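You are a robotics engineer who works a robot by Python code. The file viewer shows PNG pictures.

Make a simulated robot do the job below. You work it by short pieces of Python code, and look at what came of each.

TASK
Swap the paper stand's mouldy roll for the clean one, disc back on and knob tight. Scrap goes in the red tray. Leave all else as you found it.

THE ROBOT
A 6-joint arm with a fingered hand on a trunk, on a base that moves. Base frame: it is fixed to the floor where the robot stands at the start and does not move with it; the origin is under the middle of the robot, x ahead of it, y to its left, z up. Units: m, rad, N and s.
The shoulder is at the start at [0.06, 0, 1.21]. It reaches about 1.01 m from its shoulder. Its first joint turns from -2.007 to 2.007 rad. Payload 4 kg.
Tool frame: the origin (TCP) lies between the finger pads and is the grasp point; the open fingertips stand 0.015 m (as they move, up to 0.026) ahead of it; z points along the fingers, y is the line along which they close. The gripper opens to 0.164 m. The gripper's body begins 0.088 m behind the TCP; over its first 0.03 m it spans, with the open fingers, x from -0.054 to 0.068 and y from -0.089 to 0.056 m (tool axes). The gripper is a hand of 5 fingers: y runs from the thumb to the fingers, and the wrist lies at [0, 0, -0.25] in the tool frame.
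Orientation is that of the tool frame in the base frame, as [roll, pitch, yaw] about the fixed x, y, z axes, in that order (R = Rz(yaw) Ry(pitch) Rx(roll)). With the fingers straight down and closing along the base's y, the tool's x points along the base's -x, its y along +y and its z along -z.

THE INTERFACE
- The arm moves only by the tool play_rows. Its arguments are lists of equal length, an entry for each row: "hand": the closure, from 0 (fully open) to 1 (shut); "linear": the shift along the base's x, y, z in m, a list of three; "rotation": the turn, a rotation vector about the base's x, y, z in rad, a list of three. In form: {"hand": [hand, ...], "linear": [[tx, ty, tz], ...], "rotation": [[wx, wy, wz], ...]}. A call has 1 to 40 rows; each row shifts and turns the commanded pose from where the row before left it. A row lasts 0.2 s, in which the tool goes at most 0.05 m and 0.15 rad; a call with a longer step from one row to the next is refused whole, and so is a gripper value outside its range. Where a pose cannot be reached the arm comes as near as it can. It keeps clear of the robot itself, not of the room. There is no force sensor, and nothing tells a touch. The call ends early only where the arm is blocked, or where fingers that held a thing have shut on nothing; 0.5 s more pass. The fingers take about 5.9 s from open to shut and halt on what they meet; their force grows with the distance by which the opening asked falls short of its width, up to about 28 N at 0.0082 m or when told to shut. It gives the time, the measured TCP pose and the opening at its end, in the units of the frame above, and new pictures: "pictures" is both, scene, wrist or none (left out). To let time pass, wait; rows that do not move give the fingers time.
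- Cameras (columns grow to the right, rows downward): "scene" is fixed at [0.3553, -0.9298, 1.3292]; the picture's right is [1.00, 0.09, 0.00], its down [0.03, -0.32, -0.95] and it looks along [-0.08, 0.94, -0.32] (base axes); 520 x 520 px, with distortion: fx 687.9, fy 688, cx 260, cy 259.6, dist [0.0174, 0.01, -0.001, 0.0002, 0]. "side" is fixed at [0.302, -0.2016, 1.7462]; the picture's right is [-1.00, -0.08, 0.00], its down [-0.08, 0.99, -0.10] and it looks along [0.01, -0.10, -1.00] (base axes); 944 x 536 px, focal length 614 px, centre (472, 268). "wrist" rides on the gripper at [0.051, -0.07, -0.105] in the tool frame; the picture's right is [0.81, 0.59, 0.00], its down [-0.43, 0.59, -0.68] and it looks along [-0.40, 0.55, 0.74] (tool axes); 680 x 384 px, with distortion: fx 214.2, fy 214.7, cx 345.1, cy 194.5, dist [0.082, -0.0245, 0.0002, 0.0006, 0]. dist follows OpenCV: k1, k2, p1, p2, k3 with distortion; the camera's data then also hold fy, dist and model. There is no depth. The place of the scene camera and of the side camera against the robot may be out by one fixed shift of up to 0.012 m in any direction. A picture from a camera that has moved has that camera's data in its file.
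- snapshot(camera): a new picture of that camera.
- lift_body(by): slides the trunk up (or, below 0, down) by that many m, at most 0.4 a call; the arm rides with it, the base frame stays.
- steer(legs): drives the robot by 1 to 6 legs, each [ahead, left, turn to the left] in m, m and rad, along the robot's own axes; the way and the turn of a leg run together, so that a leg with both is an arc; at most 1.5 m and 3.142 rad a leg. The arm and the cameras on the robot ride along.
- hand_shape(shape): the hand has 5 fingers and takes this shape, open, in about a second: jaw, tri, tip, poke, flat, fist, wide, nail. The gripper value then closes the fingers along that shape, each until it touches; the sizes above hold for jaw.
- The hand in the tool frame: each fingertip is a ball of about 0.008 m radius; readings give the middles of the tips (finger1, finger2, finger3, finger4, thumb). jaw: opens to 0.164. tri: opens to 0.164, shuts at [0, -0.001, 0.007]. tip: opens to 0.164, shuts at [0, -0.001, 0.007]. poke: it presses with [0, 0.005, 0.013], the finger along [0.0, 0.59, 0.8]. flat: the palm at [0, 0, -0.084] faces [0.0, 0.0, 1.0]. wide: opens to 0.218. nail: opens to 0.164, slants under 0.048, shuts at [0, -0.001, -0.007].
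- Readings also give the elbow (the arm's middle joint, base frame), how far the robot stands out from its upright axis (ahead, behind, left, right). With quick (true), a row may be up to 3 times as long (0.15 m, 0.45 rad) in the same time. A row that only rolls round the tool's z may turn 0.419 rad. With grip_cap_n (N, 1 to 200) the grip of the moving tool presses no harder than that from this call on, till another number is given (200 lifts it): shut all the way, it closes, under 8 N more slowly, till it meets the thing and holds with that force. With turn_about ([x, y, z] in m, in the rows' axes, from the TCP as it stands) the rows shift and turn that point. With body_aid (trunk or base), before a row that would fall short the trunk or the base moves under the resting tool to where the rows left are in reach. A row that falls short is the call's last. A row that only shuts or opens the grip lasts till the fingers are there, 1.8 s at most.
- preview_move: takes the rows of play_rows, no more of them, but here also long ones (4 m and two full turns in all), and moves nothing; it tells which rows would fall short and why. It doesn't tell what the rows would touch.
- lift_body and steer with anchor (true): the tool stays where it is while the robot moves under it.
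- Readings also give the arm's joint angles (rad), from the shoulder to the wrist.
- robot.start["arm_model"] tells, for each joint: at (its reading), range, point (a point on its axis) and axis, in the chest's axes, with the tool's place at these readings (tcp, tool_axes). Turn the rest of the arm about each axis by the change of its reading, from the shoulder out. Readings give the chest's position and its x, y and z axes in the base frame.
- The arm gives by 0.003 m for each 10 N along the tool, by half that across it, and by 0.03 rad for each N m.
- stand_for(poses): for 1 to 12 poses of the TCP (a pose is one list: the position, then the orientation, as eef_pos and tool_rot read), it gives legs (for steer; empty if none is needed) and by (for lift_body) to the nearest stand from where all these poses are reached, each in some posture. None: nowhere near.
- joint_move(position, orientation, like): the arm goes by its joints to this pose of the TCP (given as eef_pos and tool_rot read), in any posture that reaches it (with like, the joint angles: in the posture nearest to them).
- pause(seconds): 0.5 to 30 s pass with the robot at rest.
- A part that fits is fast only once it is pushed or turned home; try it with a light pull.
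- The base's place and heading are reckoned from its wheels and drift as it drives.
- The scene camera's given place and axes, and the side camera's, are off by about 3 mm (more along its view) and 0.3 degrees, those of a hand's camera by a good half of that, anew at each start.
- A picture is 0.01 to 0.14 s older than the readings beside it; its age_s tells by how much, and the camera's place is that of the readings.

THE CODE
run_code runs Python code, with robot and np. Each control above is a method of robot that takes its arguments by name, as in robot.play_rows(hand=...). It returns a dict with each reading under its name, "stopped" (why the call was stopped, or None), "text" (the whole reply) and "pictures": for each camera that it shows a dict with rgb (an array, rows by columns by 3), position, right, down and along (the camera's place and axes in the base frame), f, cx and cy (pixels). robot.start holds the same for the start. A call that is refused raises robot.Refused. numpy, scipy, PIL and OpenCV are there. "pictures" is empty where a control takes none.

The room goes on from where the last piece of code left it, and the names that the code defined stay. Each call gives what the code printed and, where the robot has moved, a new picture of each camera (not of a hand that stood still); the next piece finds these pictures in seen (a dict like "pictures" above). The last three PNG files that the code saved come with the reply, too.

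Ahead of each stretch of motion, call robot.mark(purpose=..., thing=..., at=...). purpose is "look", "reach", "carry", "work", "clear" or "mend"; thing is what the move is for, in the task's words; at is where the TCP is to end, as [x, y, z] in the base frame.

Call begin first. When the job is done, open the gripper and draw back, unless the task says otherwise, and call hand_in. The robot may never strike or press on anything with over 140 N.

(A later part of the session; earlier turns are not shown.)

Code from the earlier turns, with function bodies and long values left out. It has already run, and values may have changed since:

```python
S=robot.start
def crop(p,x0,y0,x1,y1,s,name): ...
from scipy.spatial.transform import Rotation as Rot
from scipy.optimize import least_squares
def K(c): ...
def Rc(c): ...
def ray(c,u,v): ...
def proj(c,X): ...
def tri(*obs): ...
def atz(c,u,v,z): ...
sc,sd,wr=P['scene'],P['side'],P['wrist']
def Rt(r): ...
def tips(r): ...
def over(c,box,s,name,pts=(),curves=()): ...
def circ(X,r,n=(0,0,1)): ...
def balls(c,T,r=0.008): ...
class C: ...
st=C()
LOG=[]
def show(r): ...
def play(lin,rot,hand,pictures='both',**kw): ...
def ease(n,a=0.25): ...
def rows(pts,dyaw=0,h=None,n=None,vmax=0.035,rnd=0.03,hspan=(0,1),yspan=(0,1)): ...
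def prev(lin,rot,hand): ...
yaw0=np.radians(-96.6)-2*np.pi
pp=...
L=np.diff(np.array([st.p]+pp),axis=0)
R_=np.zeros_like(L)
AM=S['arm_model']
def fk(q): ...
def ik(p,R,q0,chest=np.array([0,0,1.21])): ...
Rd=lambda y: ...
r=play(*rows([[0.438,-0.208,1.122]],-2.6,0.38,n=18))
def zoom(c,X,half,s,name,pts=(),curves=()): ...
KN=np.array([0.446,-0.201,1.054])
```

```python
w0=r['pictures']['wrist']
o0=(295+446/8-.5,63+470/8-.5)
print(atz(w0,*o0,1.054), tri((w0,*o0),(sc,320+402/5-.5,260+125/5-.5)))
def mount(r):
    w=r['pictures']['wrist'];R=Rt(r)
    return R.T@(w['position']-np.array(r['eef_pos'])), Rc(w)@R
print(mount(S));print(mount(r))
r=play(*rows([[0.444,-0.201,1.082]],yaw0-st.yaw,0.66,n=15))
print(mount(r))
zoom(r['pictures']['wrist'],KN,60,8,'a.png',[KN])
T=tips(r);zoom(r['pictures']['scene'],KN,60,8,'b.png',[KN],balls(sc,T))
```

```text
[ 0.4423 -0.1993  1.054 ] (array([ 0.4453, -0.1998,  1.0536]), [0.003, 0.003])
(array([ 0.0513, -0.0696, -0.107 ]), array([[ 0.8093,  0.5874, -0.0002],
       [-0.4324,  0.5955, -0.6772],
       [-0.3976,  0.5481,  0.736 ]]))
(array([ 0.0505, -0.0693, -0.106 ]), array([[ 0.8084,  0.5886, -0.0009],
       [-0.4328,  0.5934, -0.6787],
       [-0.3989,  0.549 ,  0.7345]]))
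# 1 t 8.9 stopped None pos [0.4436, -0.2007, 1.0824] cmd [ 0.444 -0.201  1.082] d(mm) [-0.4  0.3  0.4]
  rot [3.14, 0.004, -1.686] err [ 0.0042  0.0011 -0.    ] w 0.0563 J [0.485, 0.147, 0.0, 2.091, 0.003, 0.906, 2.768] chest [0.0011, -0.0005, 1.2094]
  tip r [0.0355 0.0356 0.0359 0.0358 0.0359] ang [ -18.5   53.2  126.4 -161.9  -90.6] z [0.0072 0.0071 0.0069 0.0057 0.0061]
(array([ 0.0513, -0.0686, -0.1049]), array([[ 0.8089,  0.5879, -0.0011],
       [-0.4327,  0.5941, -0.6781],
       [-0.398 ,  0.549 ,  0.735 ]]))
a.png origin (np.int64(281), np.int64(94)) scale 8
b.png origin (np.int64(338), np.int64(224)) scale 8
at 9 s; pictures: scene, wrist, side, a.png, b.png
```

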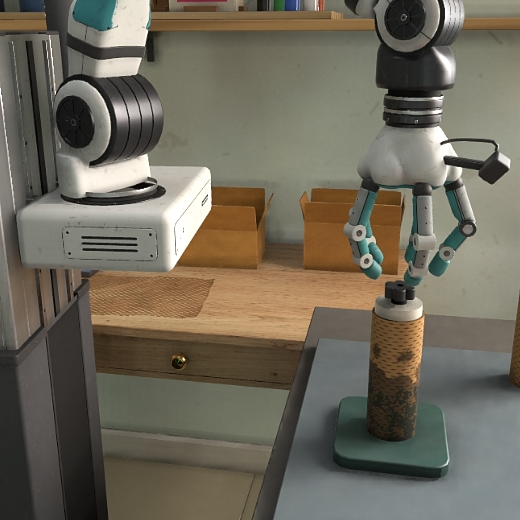

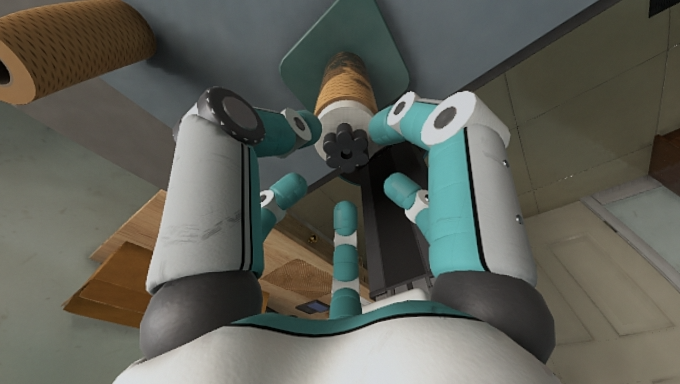

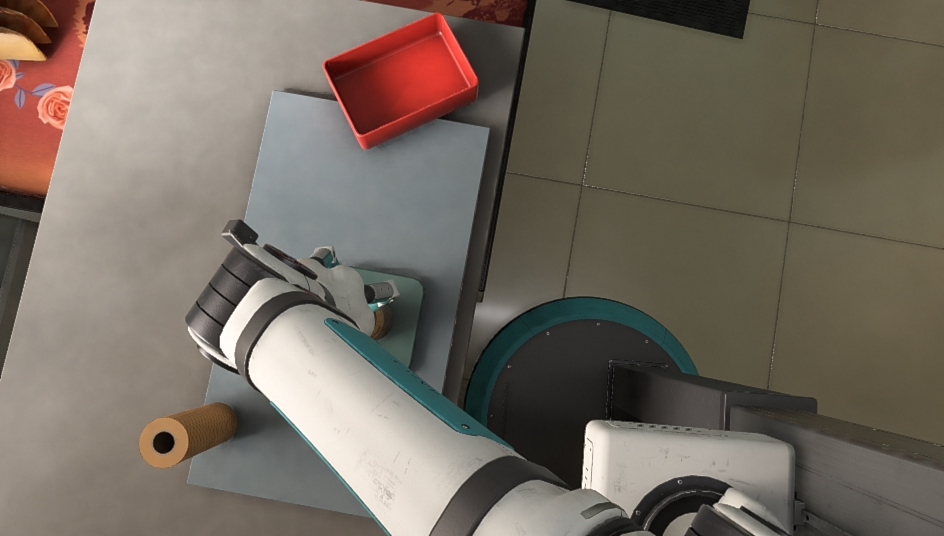

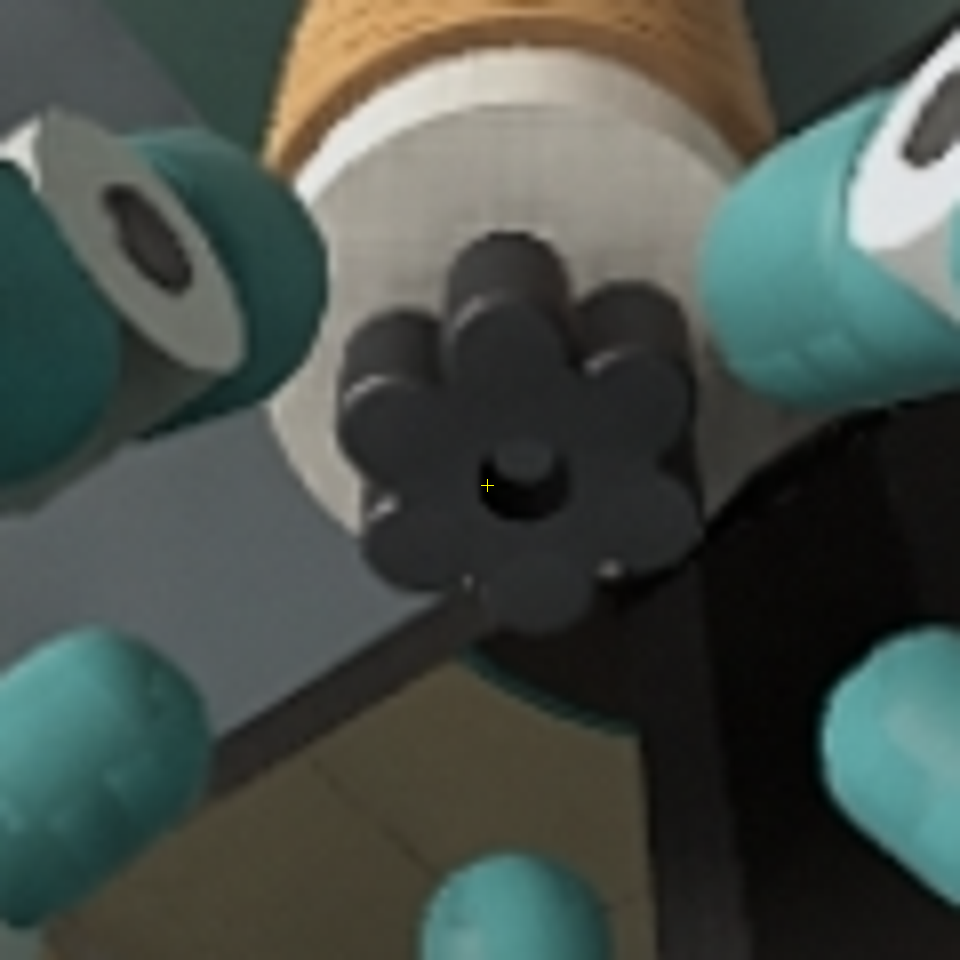

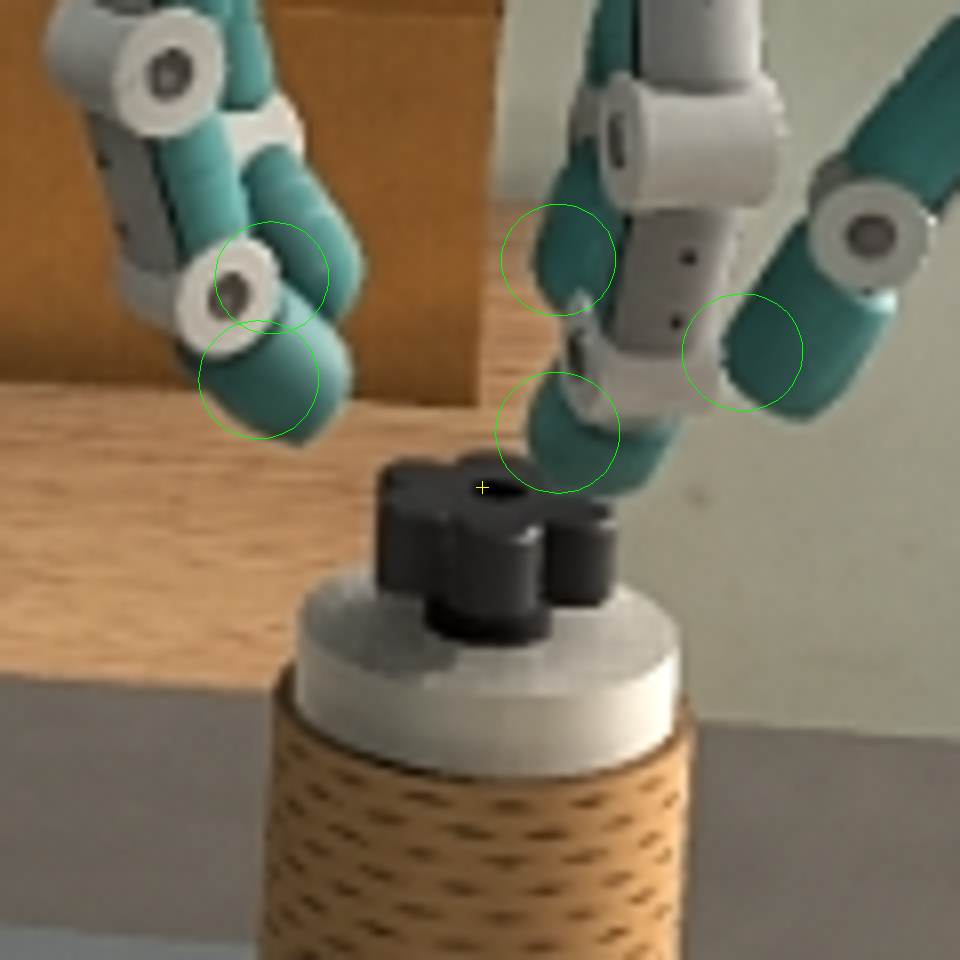

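```python
MR=Rot.from_matrix(np.mean([mount(x)[1] for x in (S,LOG[0]['r'],LOG[1]['r'])],0)).as_matrix()
MP=np.array([0.0508,-0.0699,-0.1053])
def wcam(i):
    L=LOG[i];c=dict(L['r']['pictures']['wrist']);R=L['R'].as_matrix()
    c['position']=L['p']+R@MP;M=MR@R.T;c['right'],c['down'],c['along']=M;return c
def tcam(pic):
    c=dict(pic);c['position']=MP.copy();c['right'],c['down'],c['along']=MR;return c
o1=(281+524/8-.5,94+479/8-.5)
print(tri((wcam(0),*o0),(wcam(1),*o1)))
print(tri((w0,*o0),(r['pictures']['wrist'],*o1)))
for z in (1.050,1.052,1.054): print(z,atz(wcam(0),*o0,z),atz(wcam(1),*o1,z))
def knob_curves(X,a0,R=0.0125,rl=0.0057,H=0.012):
    cs=[circ(X,0.0044)]
    for k in range(6):
        a=a0+k*np.pi/3;t=a+np.linspace(-1.7,1.7,15)
        for dz in (0,-H):
            cs.append(X+np.array([R*np.cos(a),R*np.sin(a),dz])+rl*np.stack([np.cos(t),np.sin(t),0*t],1))
    return cs
KN=tri((wcam(0),*o0),(wcam(1),*o1))[0]
cs=knob_curves(KN,np.radians(23.4))+[circ(KN-[0,0,0.021],0.0265),circ(KN-[0,0,0.033],0.0265),circ(KN-[0,0,0.033],0.029),circ(KN-[0,0,0.185],0.029)]
zoom(wcam(0),KN-[0,0,0.03],60,8,'a.png',[KN],cs);zoom(wcam(1),KN-[0,0,0.03],60,8,'b.png',[KN],cs)
sc2=dict(r['pictures']['scene']); 
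o,d=ray(sc2,320+402/5-.5,260+125/5-.5); e=(KN-o)-d*((KN-o)@d); print('scene shift',e); SCS=e
def scam(pic): c=dict(pic); c['position']=sc['position']+SCS; return c
zoom(scam(sc2),KN-[0,0,0.09],95,6,'c.png',[KN],cs+balls(sc,T))
```

```text
(array([ 0.4433, -0.2016,  1.0483]), [0.0002, 0.0002])
(array([ 0.4421, -0.2017,  1.0489]), [0.0002, 0.0002])
1.05 [ 0.4431 -0.2009  1.05  ] [ 0.4443 -0.2023  1.05  ]
1.052 [ 0.4431 -0.2001  1.052 ] [ 0.4452 -0.2031  1.052 ]
1.054 [ 0.4432 -0.1992  1.054 ] [ 0.4461 -0.2039  1.054 ]
a.png origin (np.int64(290), np.int64(47)) scale 8
b.png origin (np.int64(286), np.int64(74)) scale 8
scene shift [-0.0051 -0.0014 -0.0054]
c.png origin (np.int64(300), np.int64(262)) scale 6
at 9 s; pictures: a.png, b.png, c.png
```

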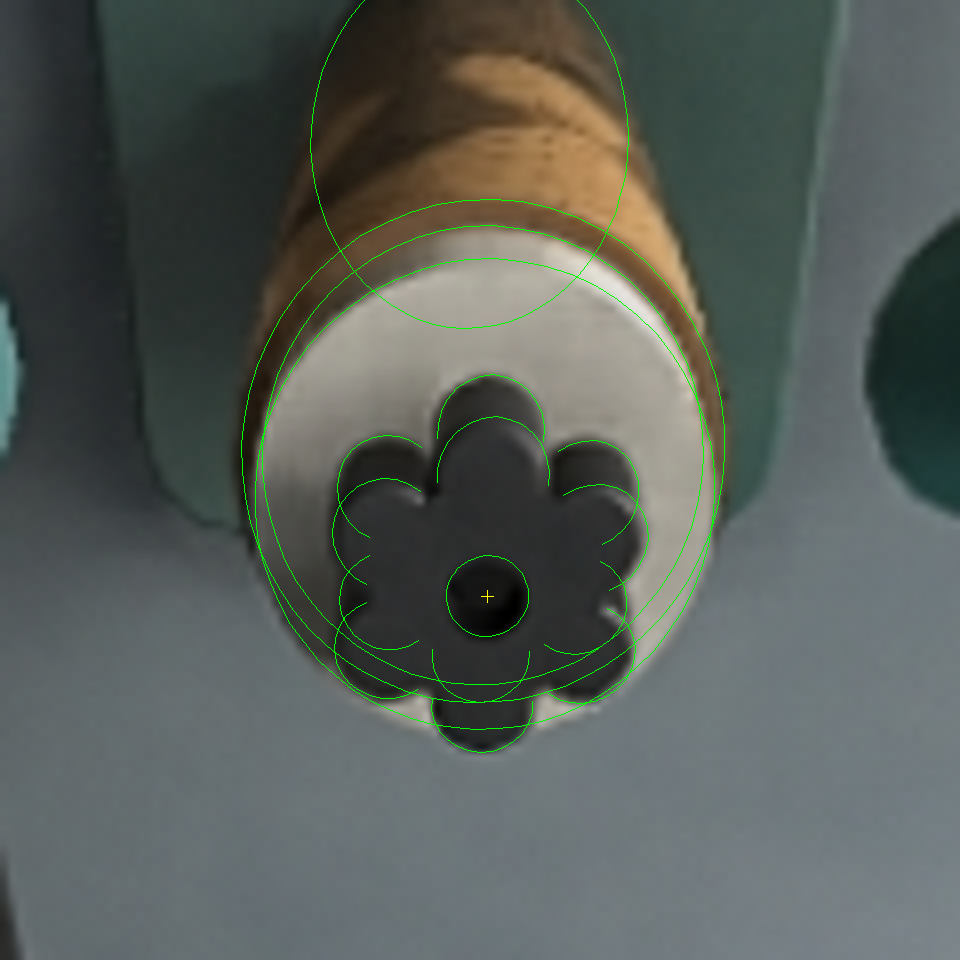

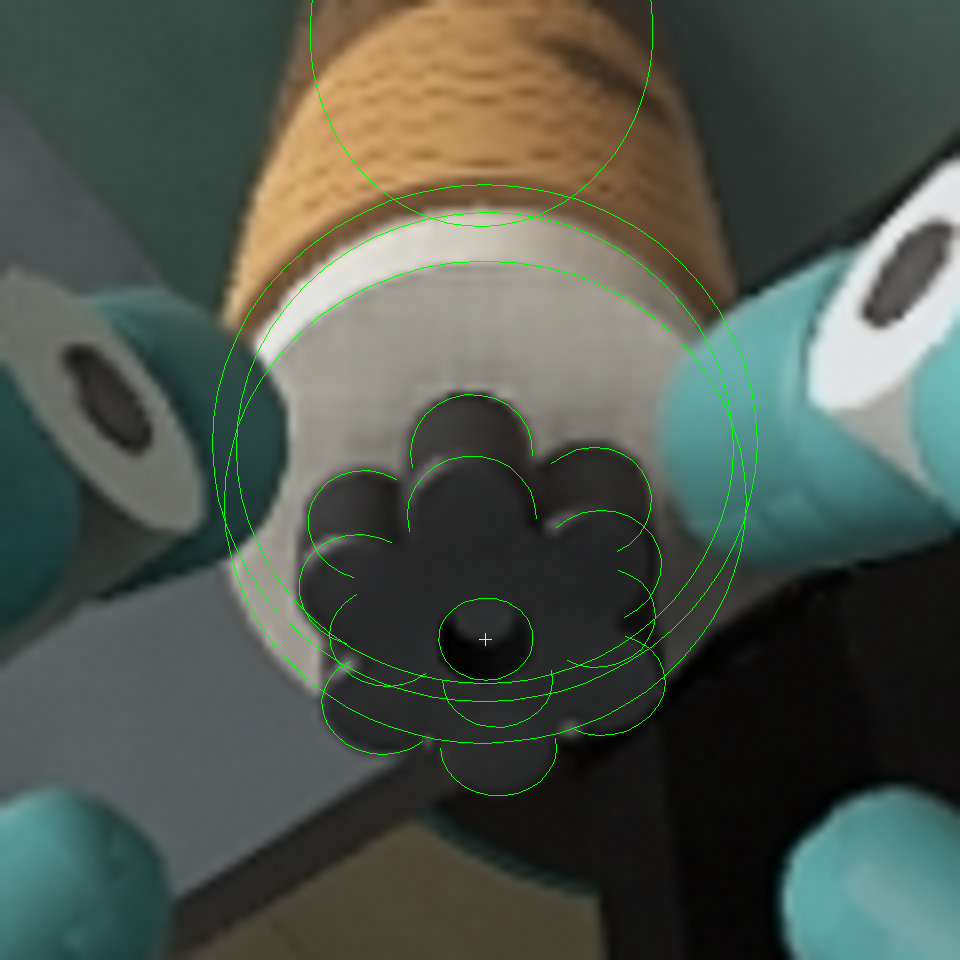

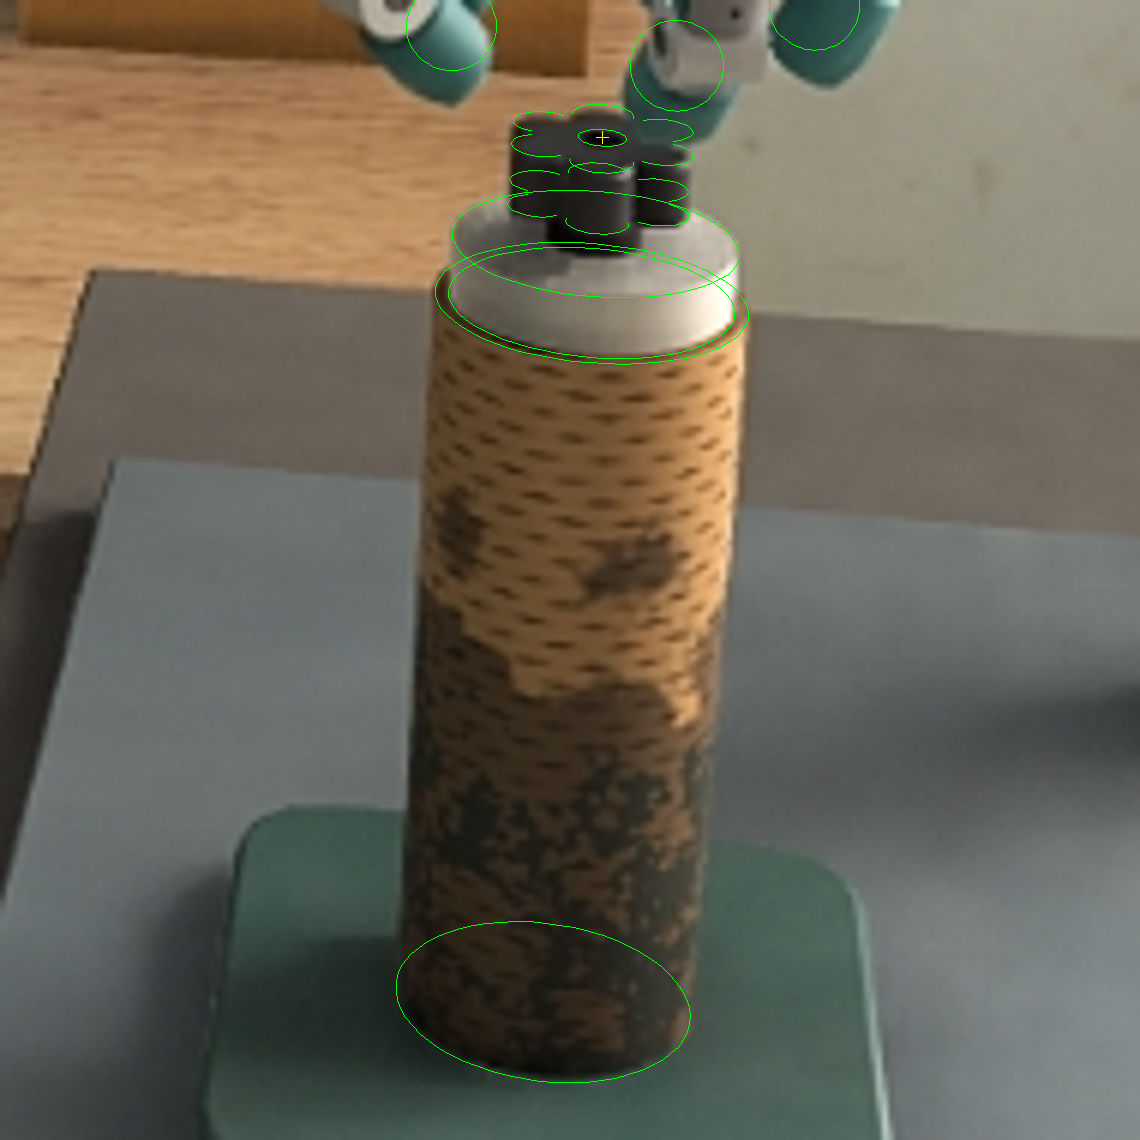

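```python
def nomtips(rr,z=0.007): 
    a=np.radians([-18,54,126,198,270]); return np.stack([rr*np.cos(a),rr*np.sin(a),z+0*a],1)
tc=tcam(LOG[1]['r']['pictures']['wrist']);Tn=nomtips(0.0359)
over(tc,(250,80,440,250),5,'a.png',Tn,balls(tc,Tn))
tc=tcam(LOG[0]['r']['pictures']['wrist']);Tn=nomtips(0.0588)
over(tc,(220,40,470,270),4,'b.png',Tn,balls(tc,Tn))
Tw=LOG[0]['p']+LOG[0]['R'].apply(Tn)
over(LOG[0]['r']['pictures']['scene'],(310,120,500,290),5,'c.png',Tw,balls(sc,Tw))
```

```text
at 9 s; pictures: a.png, b.png, c.png
```

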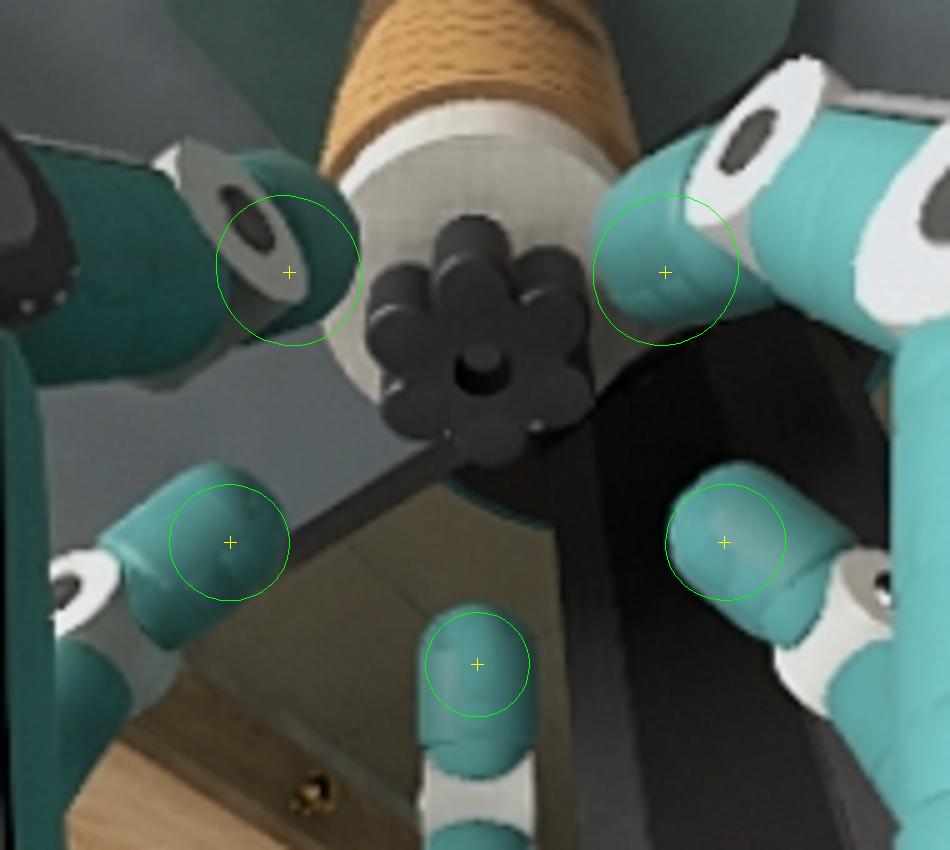

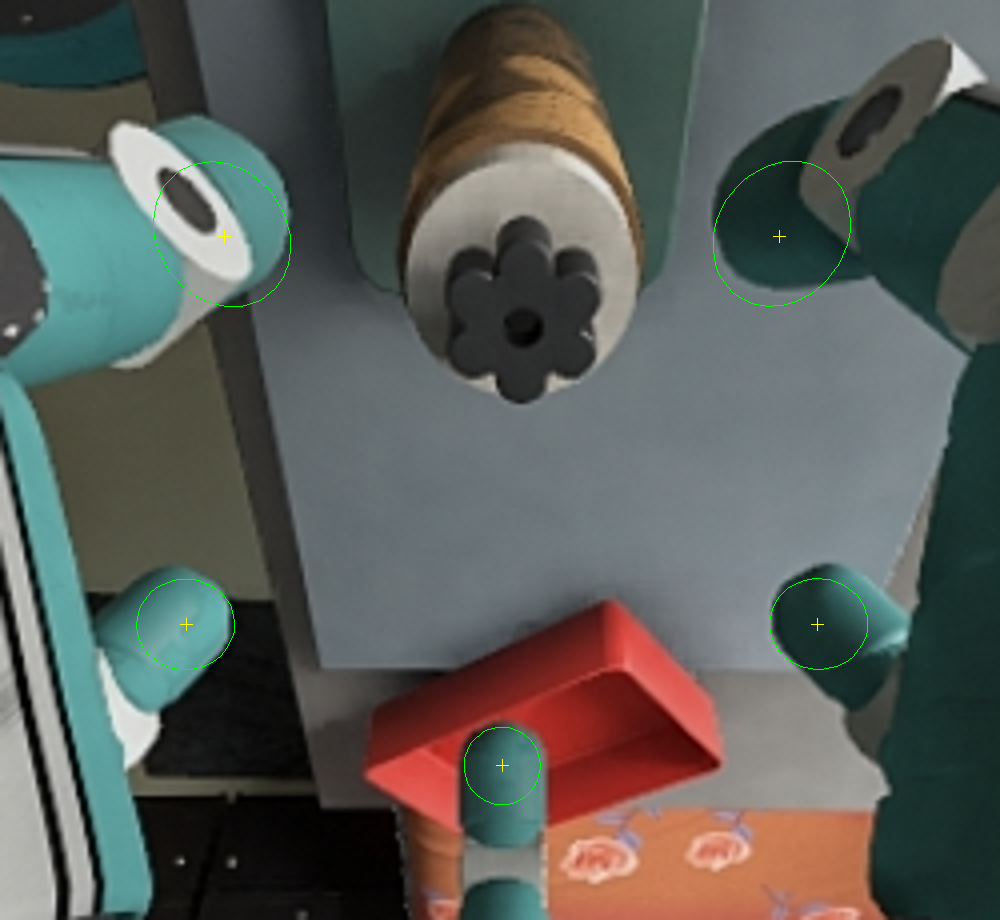

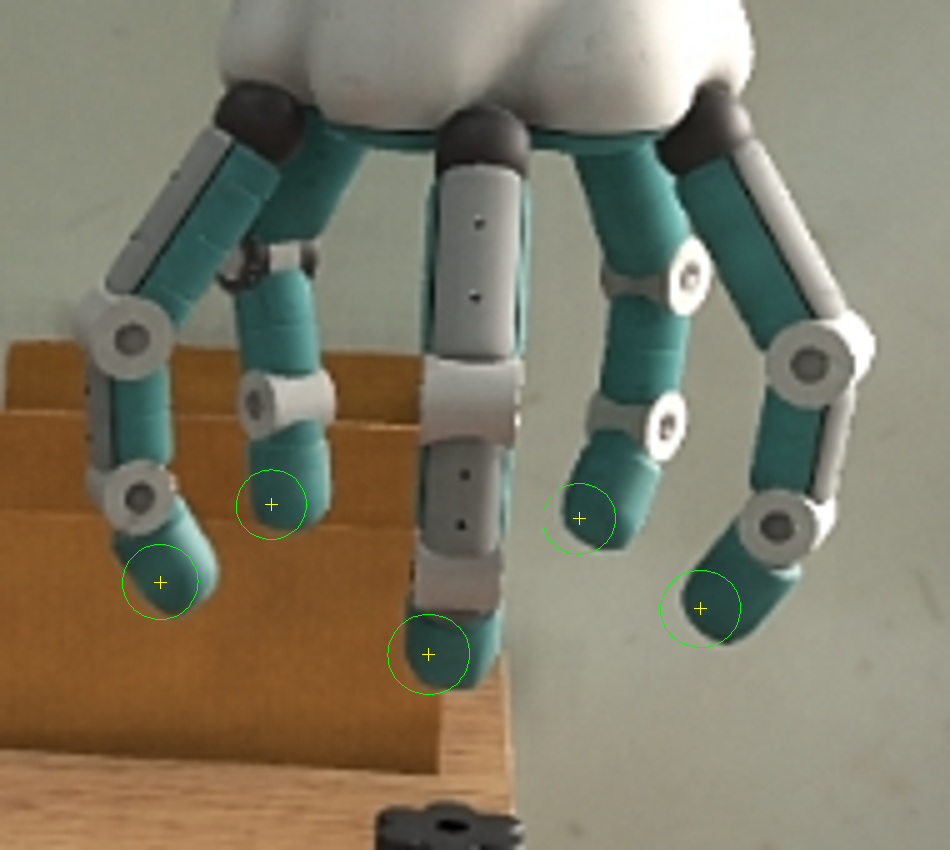

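```python
MP0=np.array([0.0508,-0.0699,-0.1053])
MP=MP0+0.0028*MR[1]-0.002*MR[2];print(MP)
KN,e=tri((wcam(0),*o0),(wcam(1),*o1));print(KN,e)
o,d=ray(sc,320+402/5-.5,260+125/5-.5); SCS=(KN-o)-d*((KN-o)@d); print('scene shift',SCS)
o,d=ray(sd,300+324/7-.5,250+473/7-.5); SDS=(KN-o)-d*((KN-o)@d); print('side shift',SDS)
def dcam(pic): c=dict(pic); c['position']=sd['position']+SDS; return c
tc=tcam(LOG[1]['r']['pictures']['wrist']);Tn=nomtips(0.0359)
over(tc,(250,80,440,250),5,'a.png',Tn,balls(tc,Tn))
cs=knob_curves(KN,np.radians(23.4))+[circ(KN-[0,0,0.021],0.0265),circ(KN-[0,0,0.033],0.0265),circ(KN-[0,0,0.033],0.029),circ(KN-[0,0,0.184],0.029)]
zoom(wcam(1),KN-[0,0,0.05],70,7,'b.png',[KN],cs)
zoom(dcam(sd),KN-[0,0,0.05],45,10,'c.png',[KN],cs)
```

```text
[ 0.0504 -0.0693 -0.1087]
[ 0.4433 -0.2017  1.0529] [0.0003, 0.0003]
scene shift [-0.0049  0.0001 -0.0014]
side shift [-0.0013  0.0012 -0.0003]
b.png origin (np.int64(276), np.int64(54)) scale 7
c.png origin (np.int64(309), np.int64(273)) scale 10
at 9 s; pictures: a.png, b.png, c.png
```

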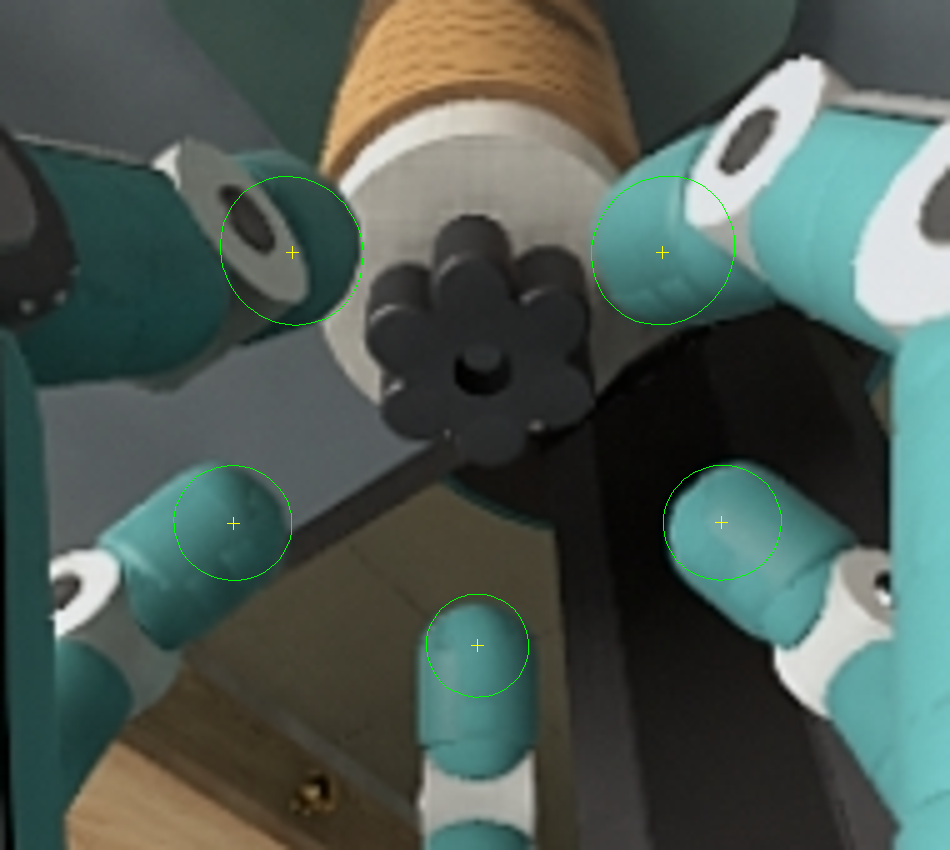

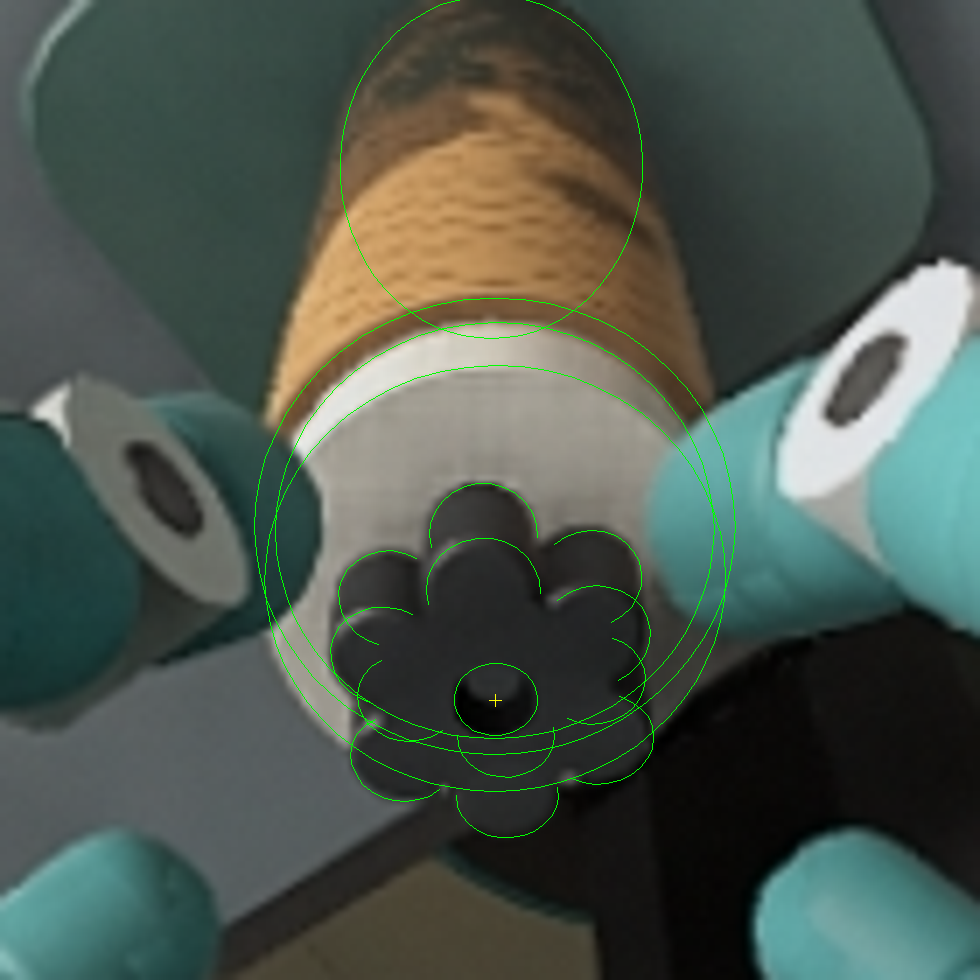

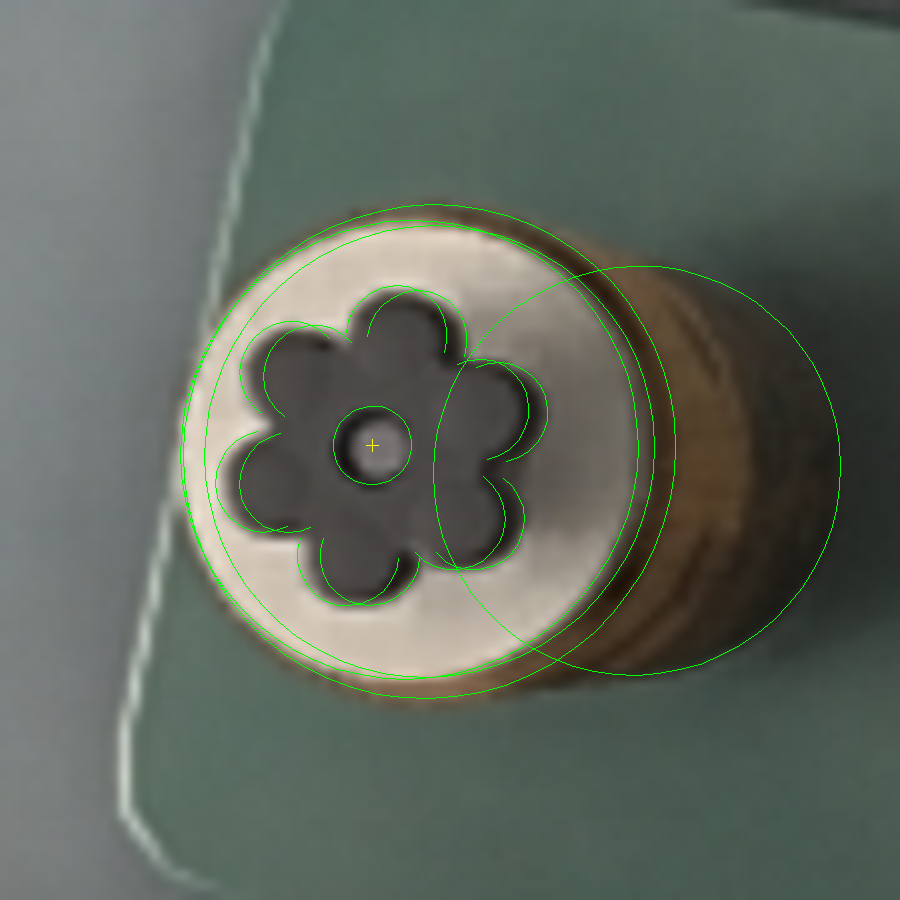

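```python
AX=np.array([0.4433,-0.2017])
def at(z,xy=None): xy=AX if xy is None else xy; return [float(xy[0]),float(xy[1]),float(z)]
def cat(*segs): return tuple(np.concatenate([s[k] for s in segs]) for k in range(3))
def grip(h,n=1): return np.zeros((n,3)),np.zeros((n,3)),np.full(n,float(h))
def look(r,X=None,half=55,s=8):
    X=np.array(at(1.045)) if X is None else np.array(X)
    zoom(scam(r['pictures']['scene']),X,half,s,'a.png')
    over(tcam(r['pictures']['wrist']),(275,105,415,245),7,'b.png',[[0,0,0.0],[0,0,0.007]])
r=play(*cat(rows([at(1.0535)],0,0.70,n=4),grip(0.70),grip(0.92,2)))
look(r)
```

```text
# 2 t 11.7 stopped None pos [0.4431, -0.2002, 1.0546] cmd [ 0.4433 -0.2017  1.0535] d(mm) [-0.2  1.5  1.1]
  rot [3.134, 0.001, -1.686] err [ 0.0019  0.0074 -0.    ] w 0.0266 J [0.485, 0.197, 0.0, 2.112, 0.002, 0.84, 2.77] chest [0.002, 0.0004, 1.2099]
  tip r [0.0191 0.023  0.0216 0.0187 0.0191] ang [ -28.9   51.9  130.7 -153.   -90.3] z [0.0057 0.0071 0.0066 0.0049 0.0052]
a.png origin (np.int64(344), np.int64(236)) scale 8
at 12 s; pictures: scene, wrist, side, a.png, b.png
```

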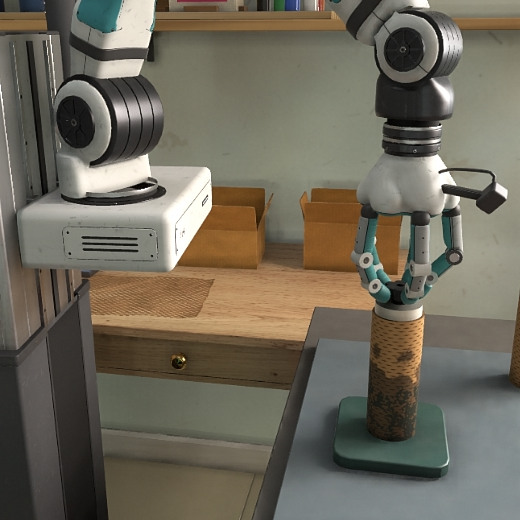

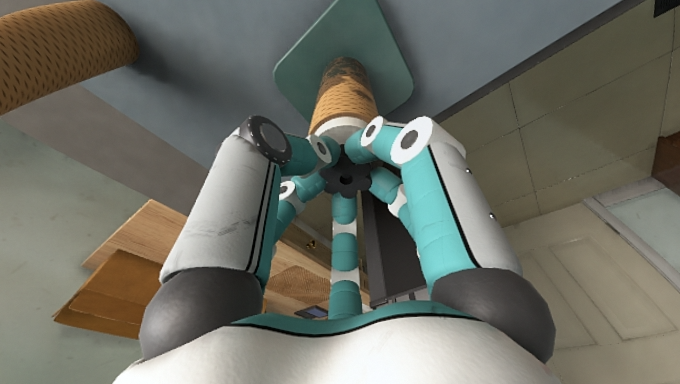

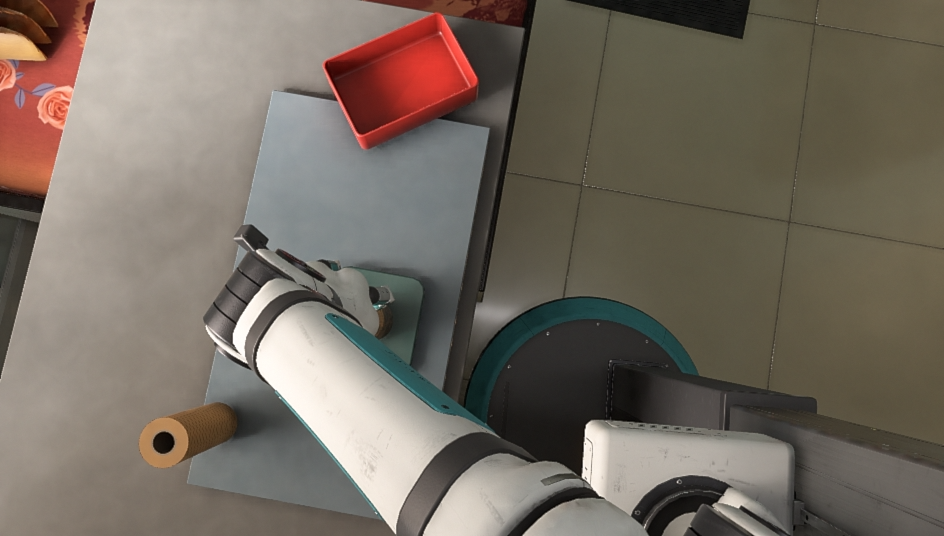

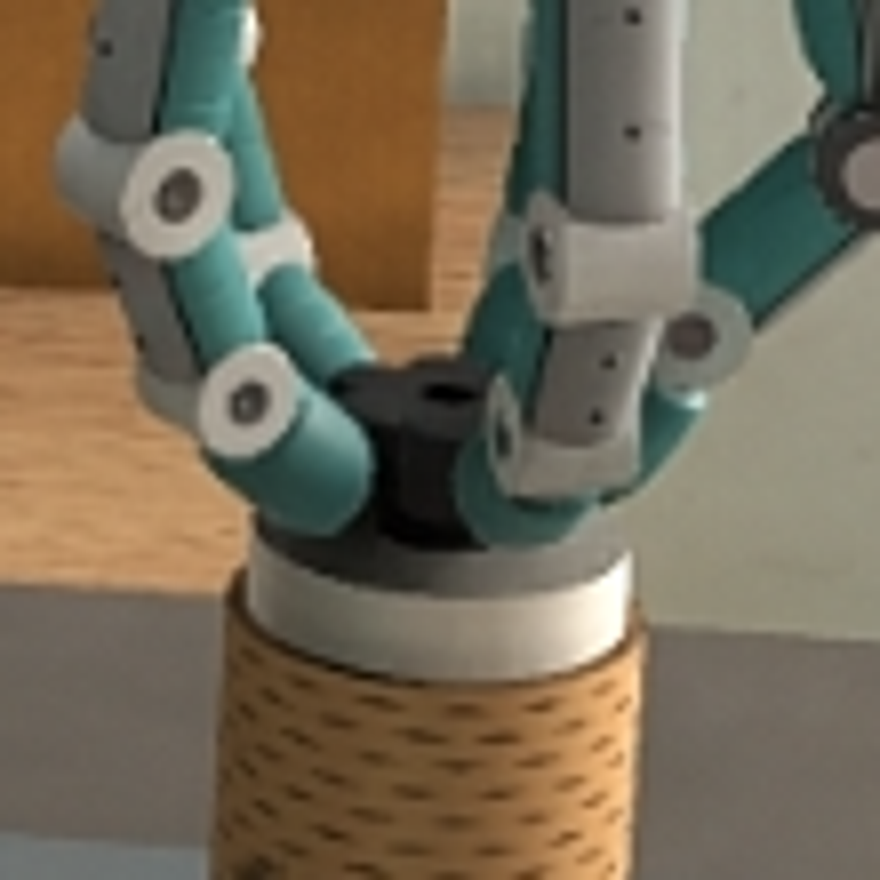

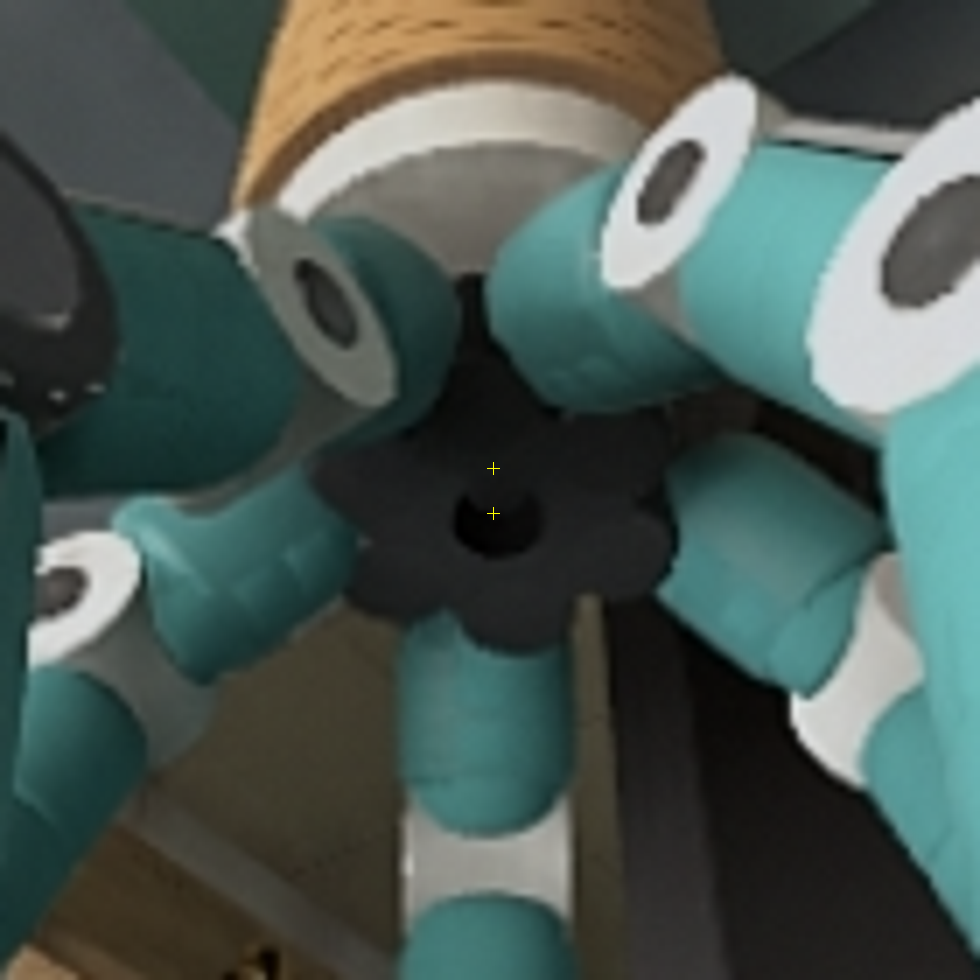

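```python
robot.mark(purpose='work',thing='knob',at=at(1.0535))
def turn(a,n,dz=0,h=None):
    rot=np.zeros((n,3));rot[:,2]=a/n;lin=np.zeros((n,3));lin[:,2]=dz/n
    return lin,rot,np.full(n,st.h if h is None else h)
r=play(*turn(0.45,4))
look(r)
def blend(i,j,box,s,name,cam='scene'):
    a=LOG[i]['r']['pictures'][cam]['rgb'].mean(2);b=LOG[j]['r']['pictures'][cam]['rgb'].mean(2)
    crop(np.clip(np.stack([a,b,b],2)*1.4,0,255).astype(np.uint8),*box,s,name)
blend(1,-1,(320,260,480,490),4,'c.png')
```

```text
# 3 t 12.9 stopped None pos [0.4431, -0.1999, 1.0547] cmd [ 0.4433 -0.2017  1.0535] d(mm) [-0.2  1.8  1.2]
  rot [3.134, -0.001, -1.235] err [-0.0034  0.0068  0.001 ] w 0.0266 J [0.482, 0.194, 0.0, 2.114, -0.007, 0.836, 2.332] chest [0.0022, 0.0005, 1.2099]
  tip r [0.0191 0.023  0.0216 0.0187 0.0191] ang [ -28.9   51.9  130.7 -155.4  -90.3] z [0.0057 0.0071 0.0066 0.0063 0.0052]
a.png origin (np.int64(344), np.int64(236)) scale 8
at 13 s; pictures: scene, wrist, side, a.png, b.png, c.png
```

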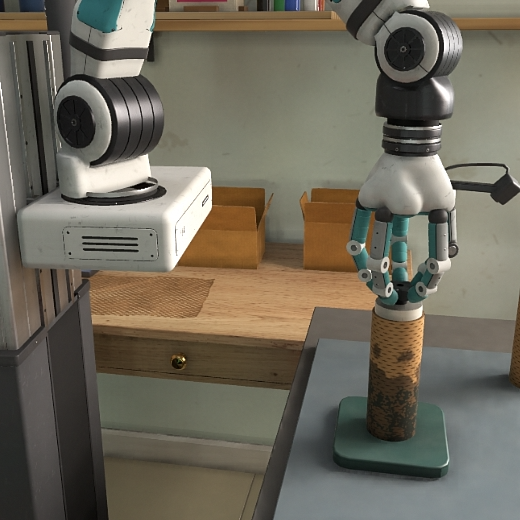

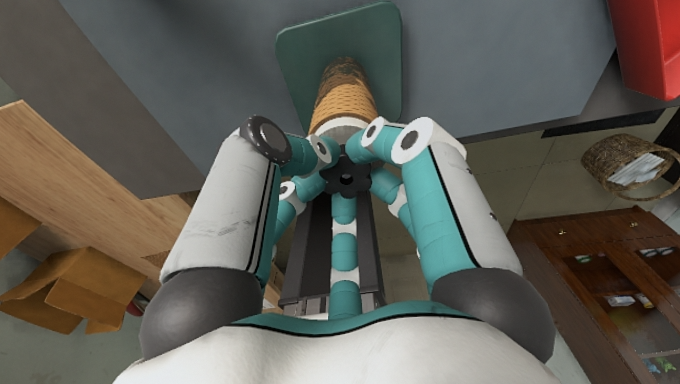

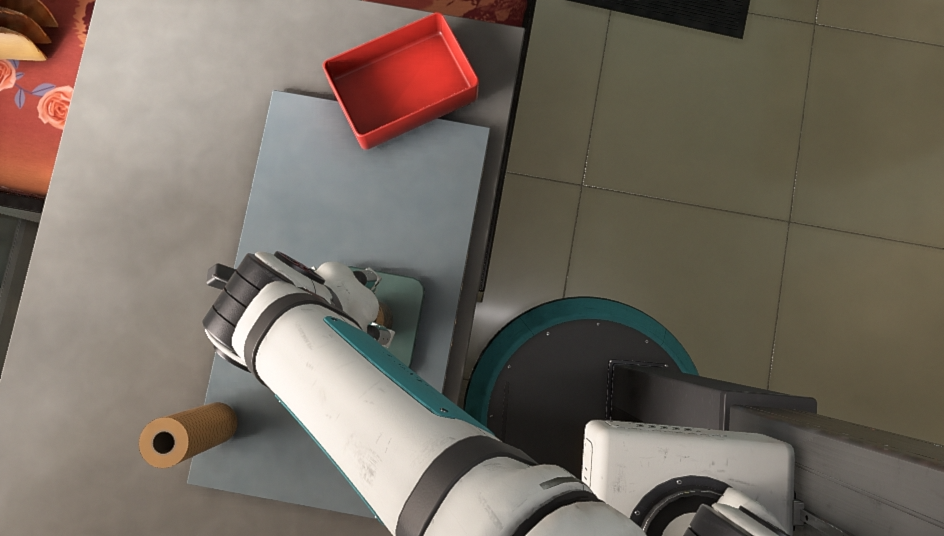

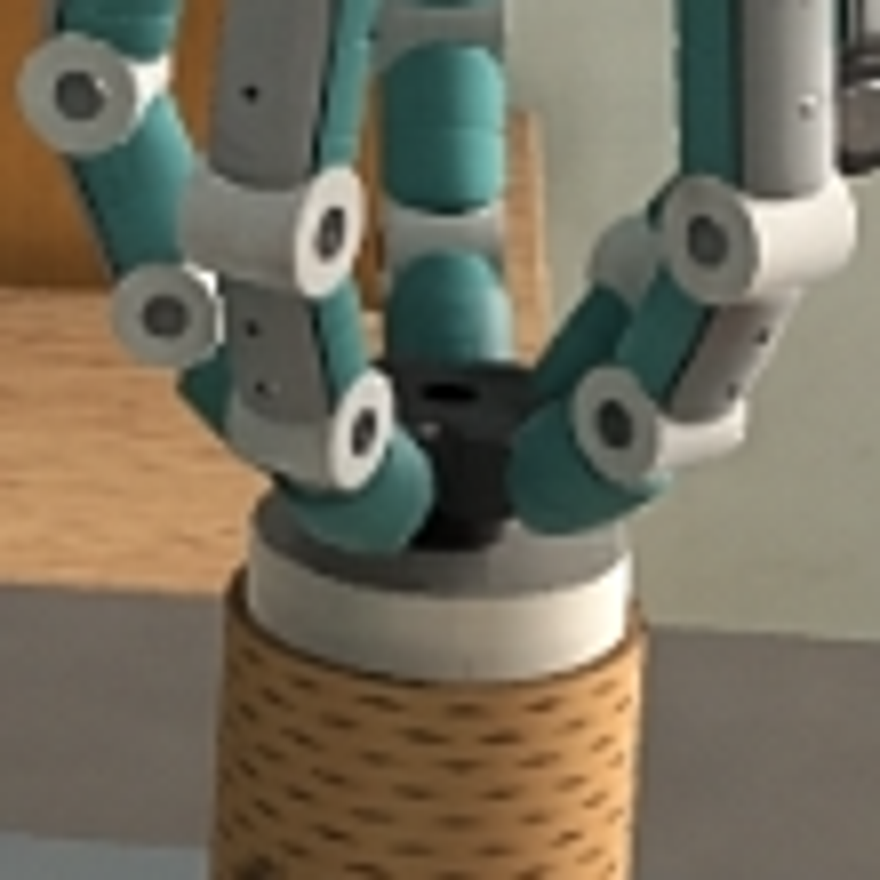

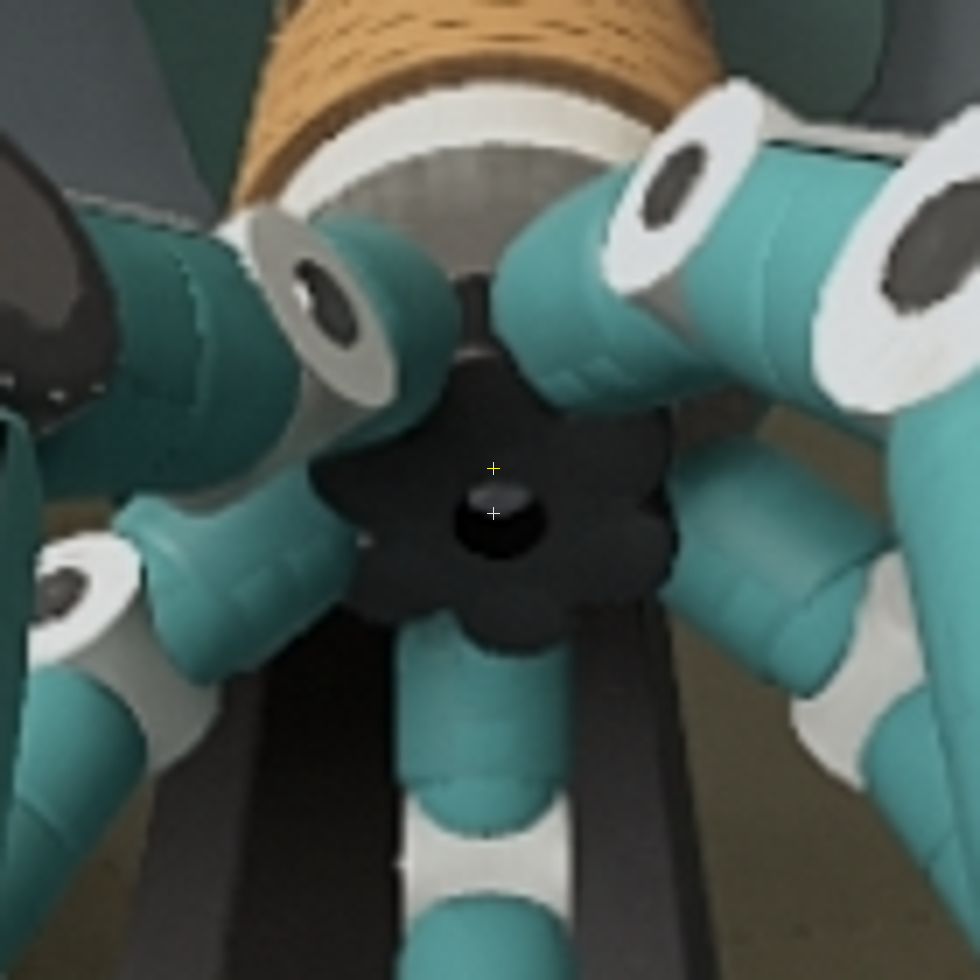

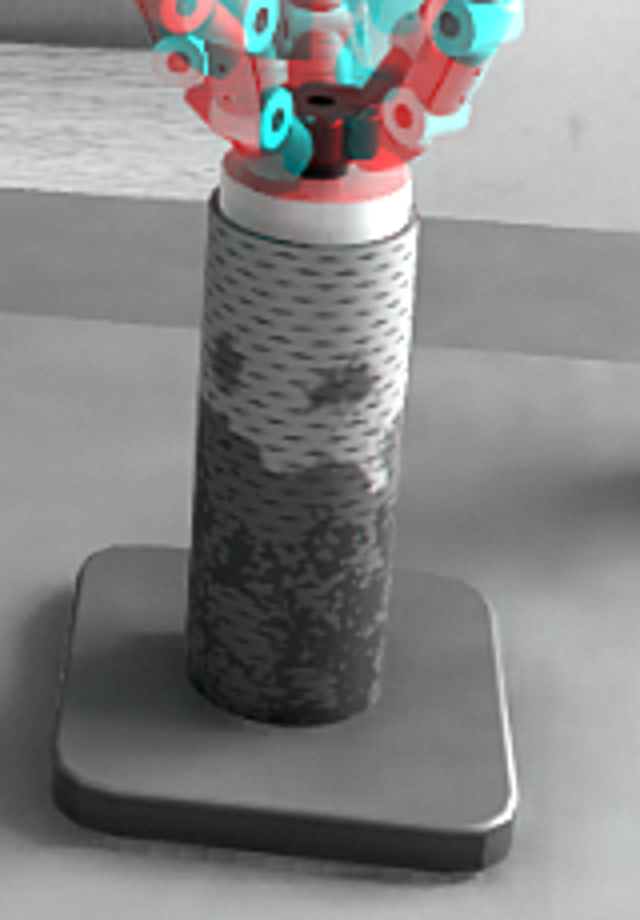

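```python
r=play(*turn(2*np.pi*2/5,7,dz=0.001))
look(r)
blend(3,-1,(360,260,440,330),12,'c.png')
```

```text
# 4 t 14.7 stopped None pos [0.4417, -0.2011, 1.0558] cmd [ 0.4433 -0.2017  1.0545] d(mm) [-1.6  0.6  1.3]
  rot [-3.141, 0.001, 1.277] err [-0.0008  0.0009 -0.0003] w 0.0267 J [0.487, 0.19, 0.0, 2.119, 0.0, 0.831, -0.194] chest [0.0014, 0.0006, 1.21]
  tip r [0.0187 0.023  0.0227 0.019  0.0183] ang [ -25.3   51.9  126.6 -157.4  -88.1] z [0.0058 0.0071 0.0069 0.0064 0.0052]
a.png origin (np.int64(344), np.int64(236)) scale 8
at 15 s; pictures: scene, wrist, side, a.png, b.png, c.png
```

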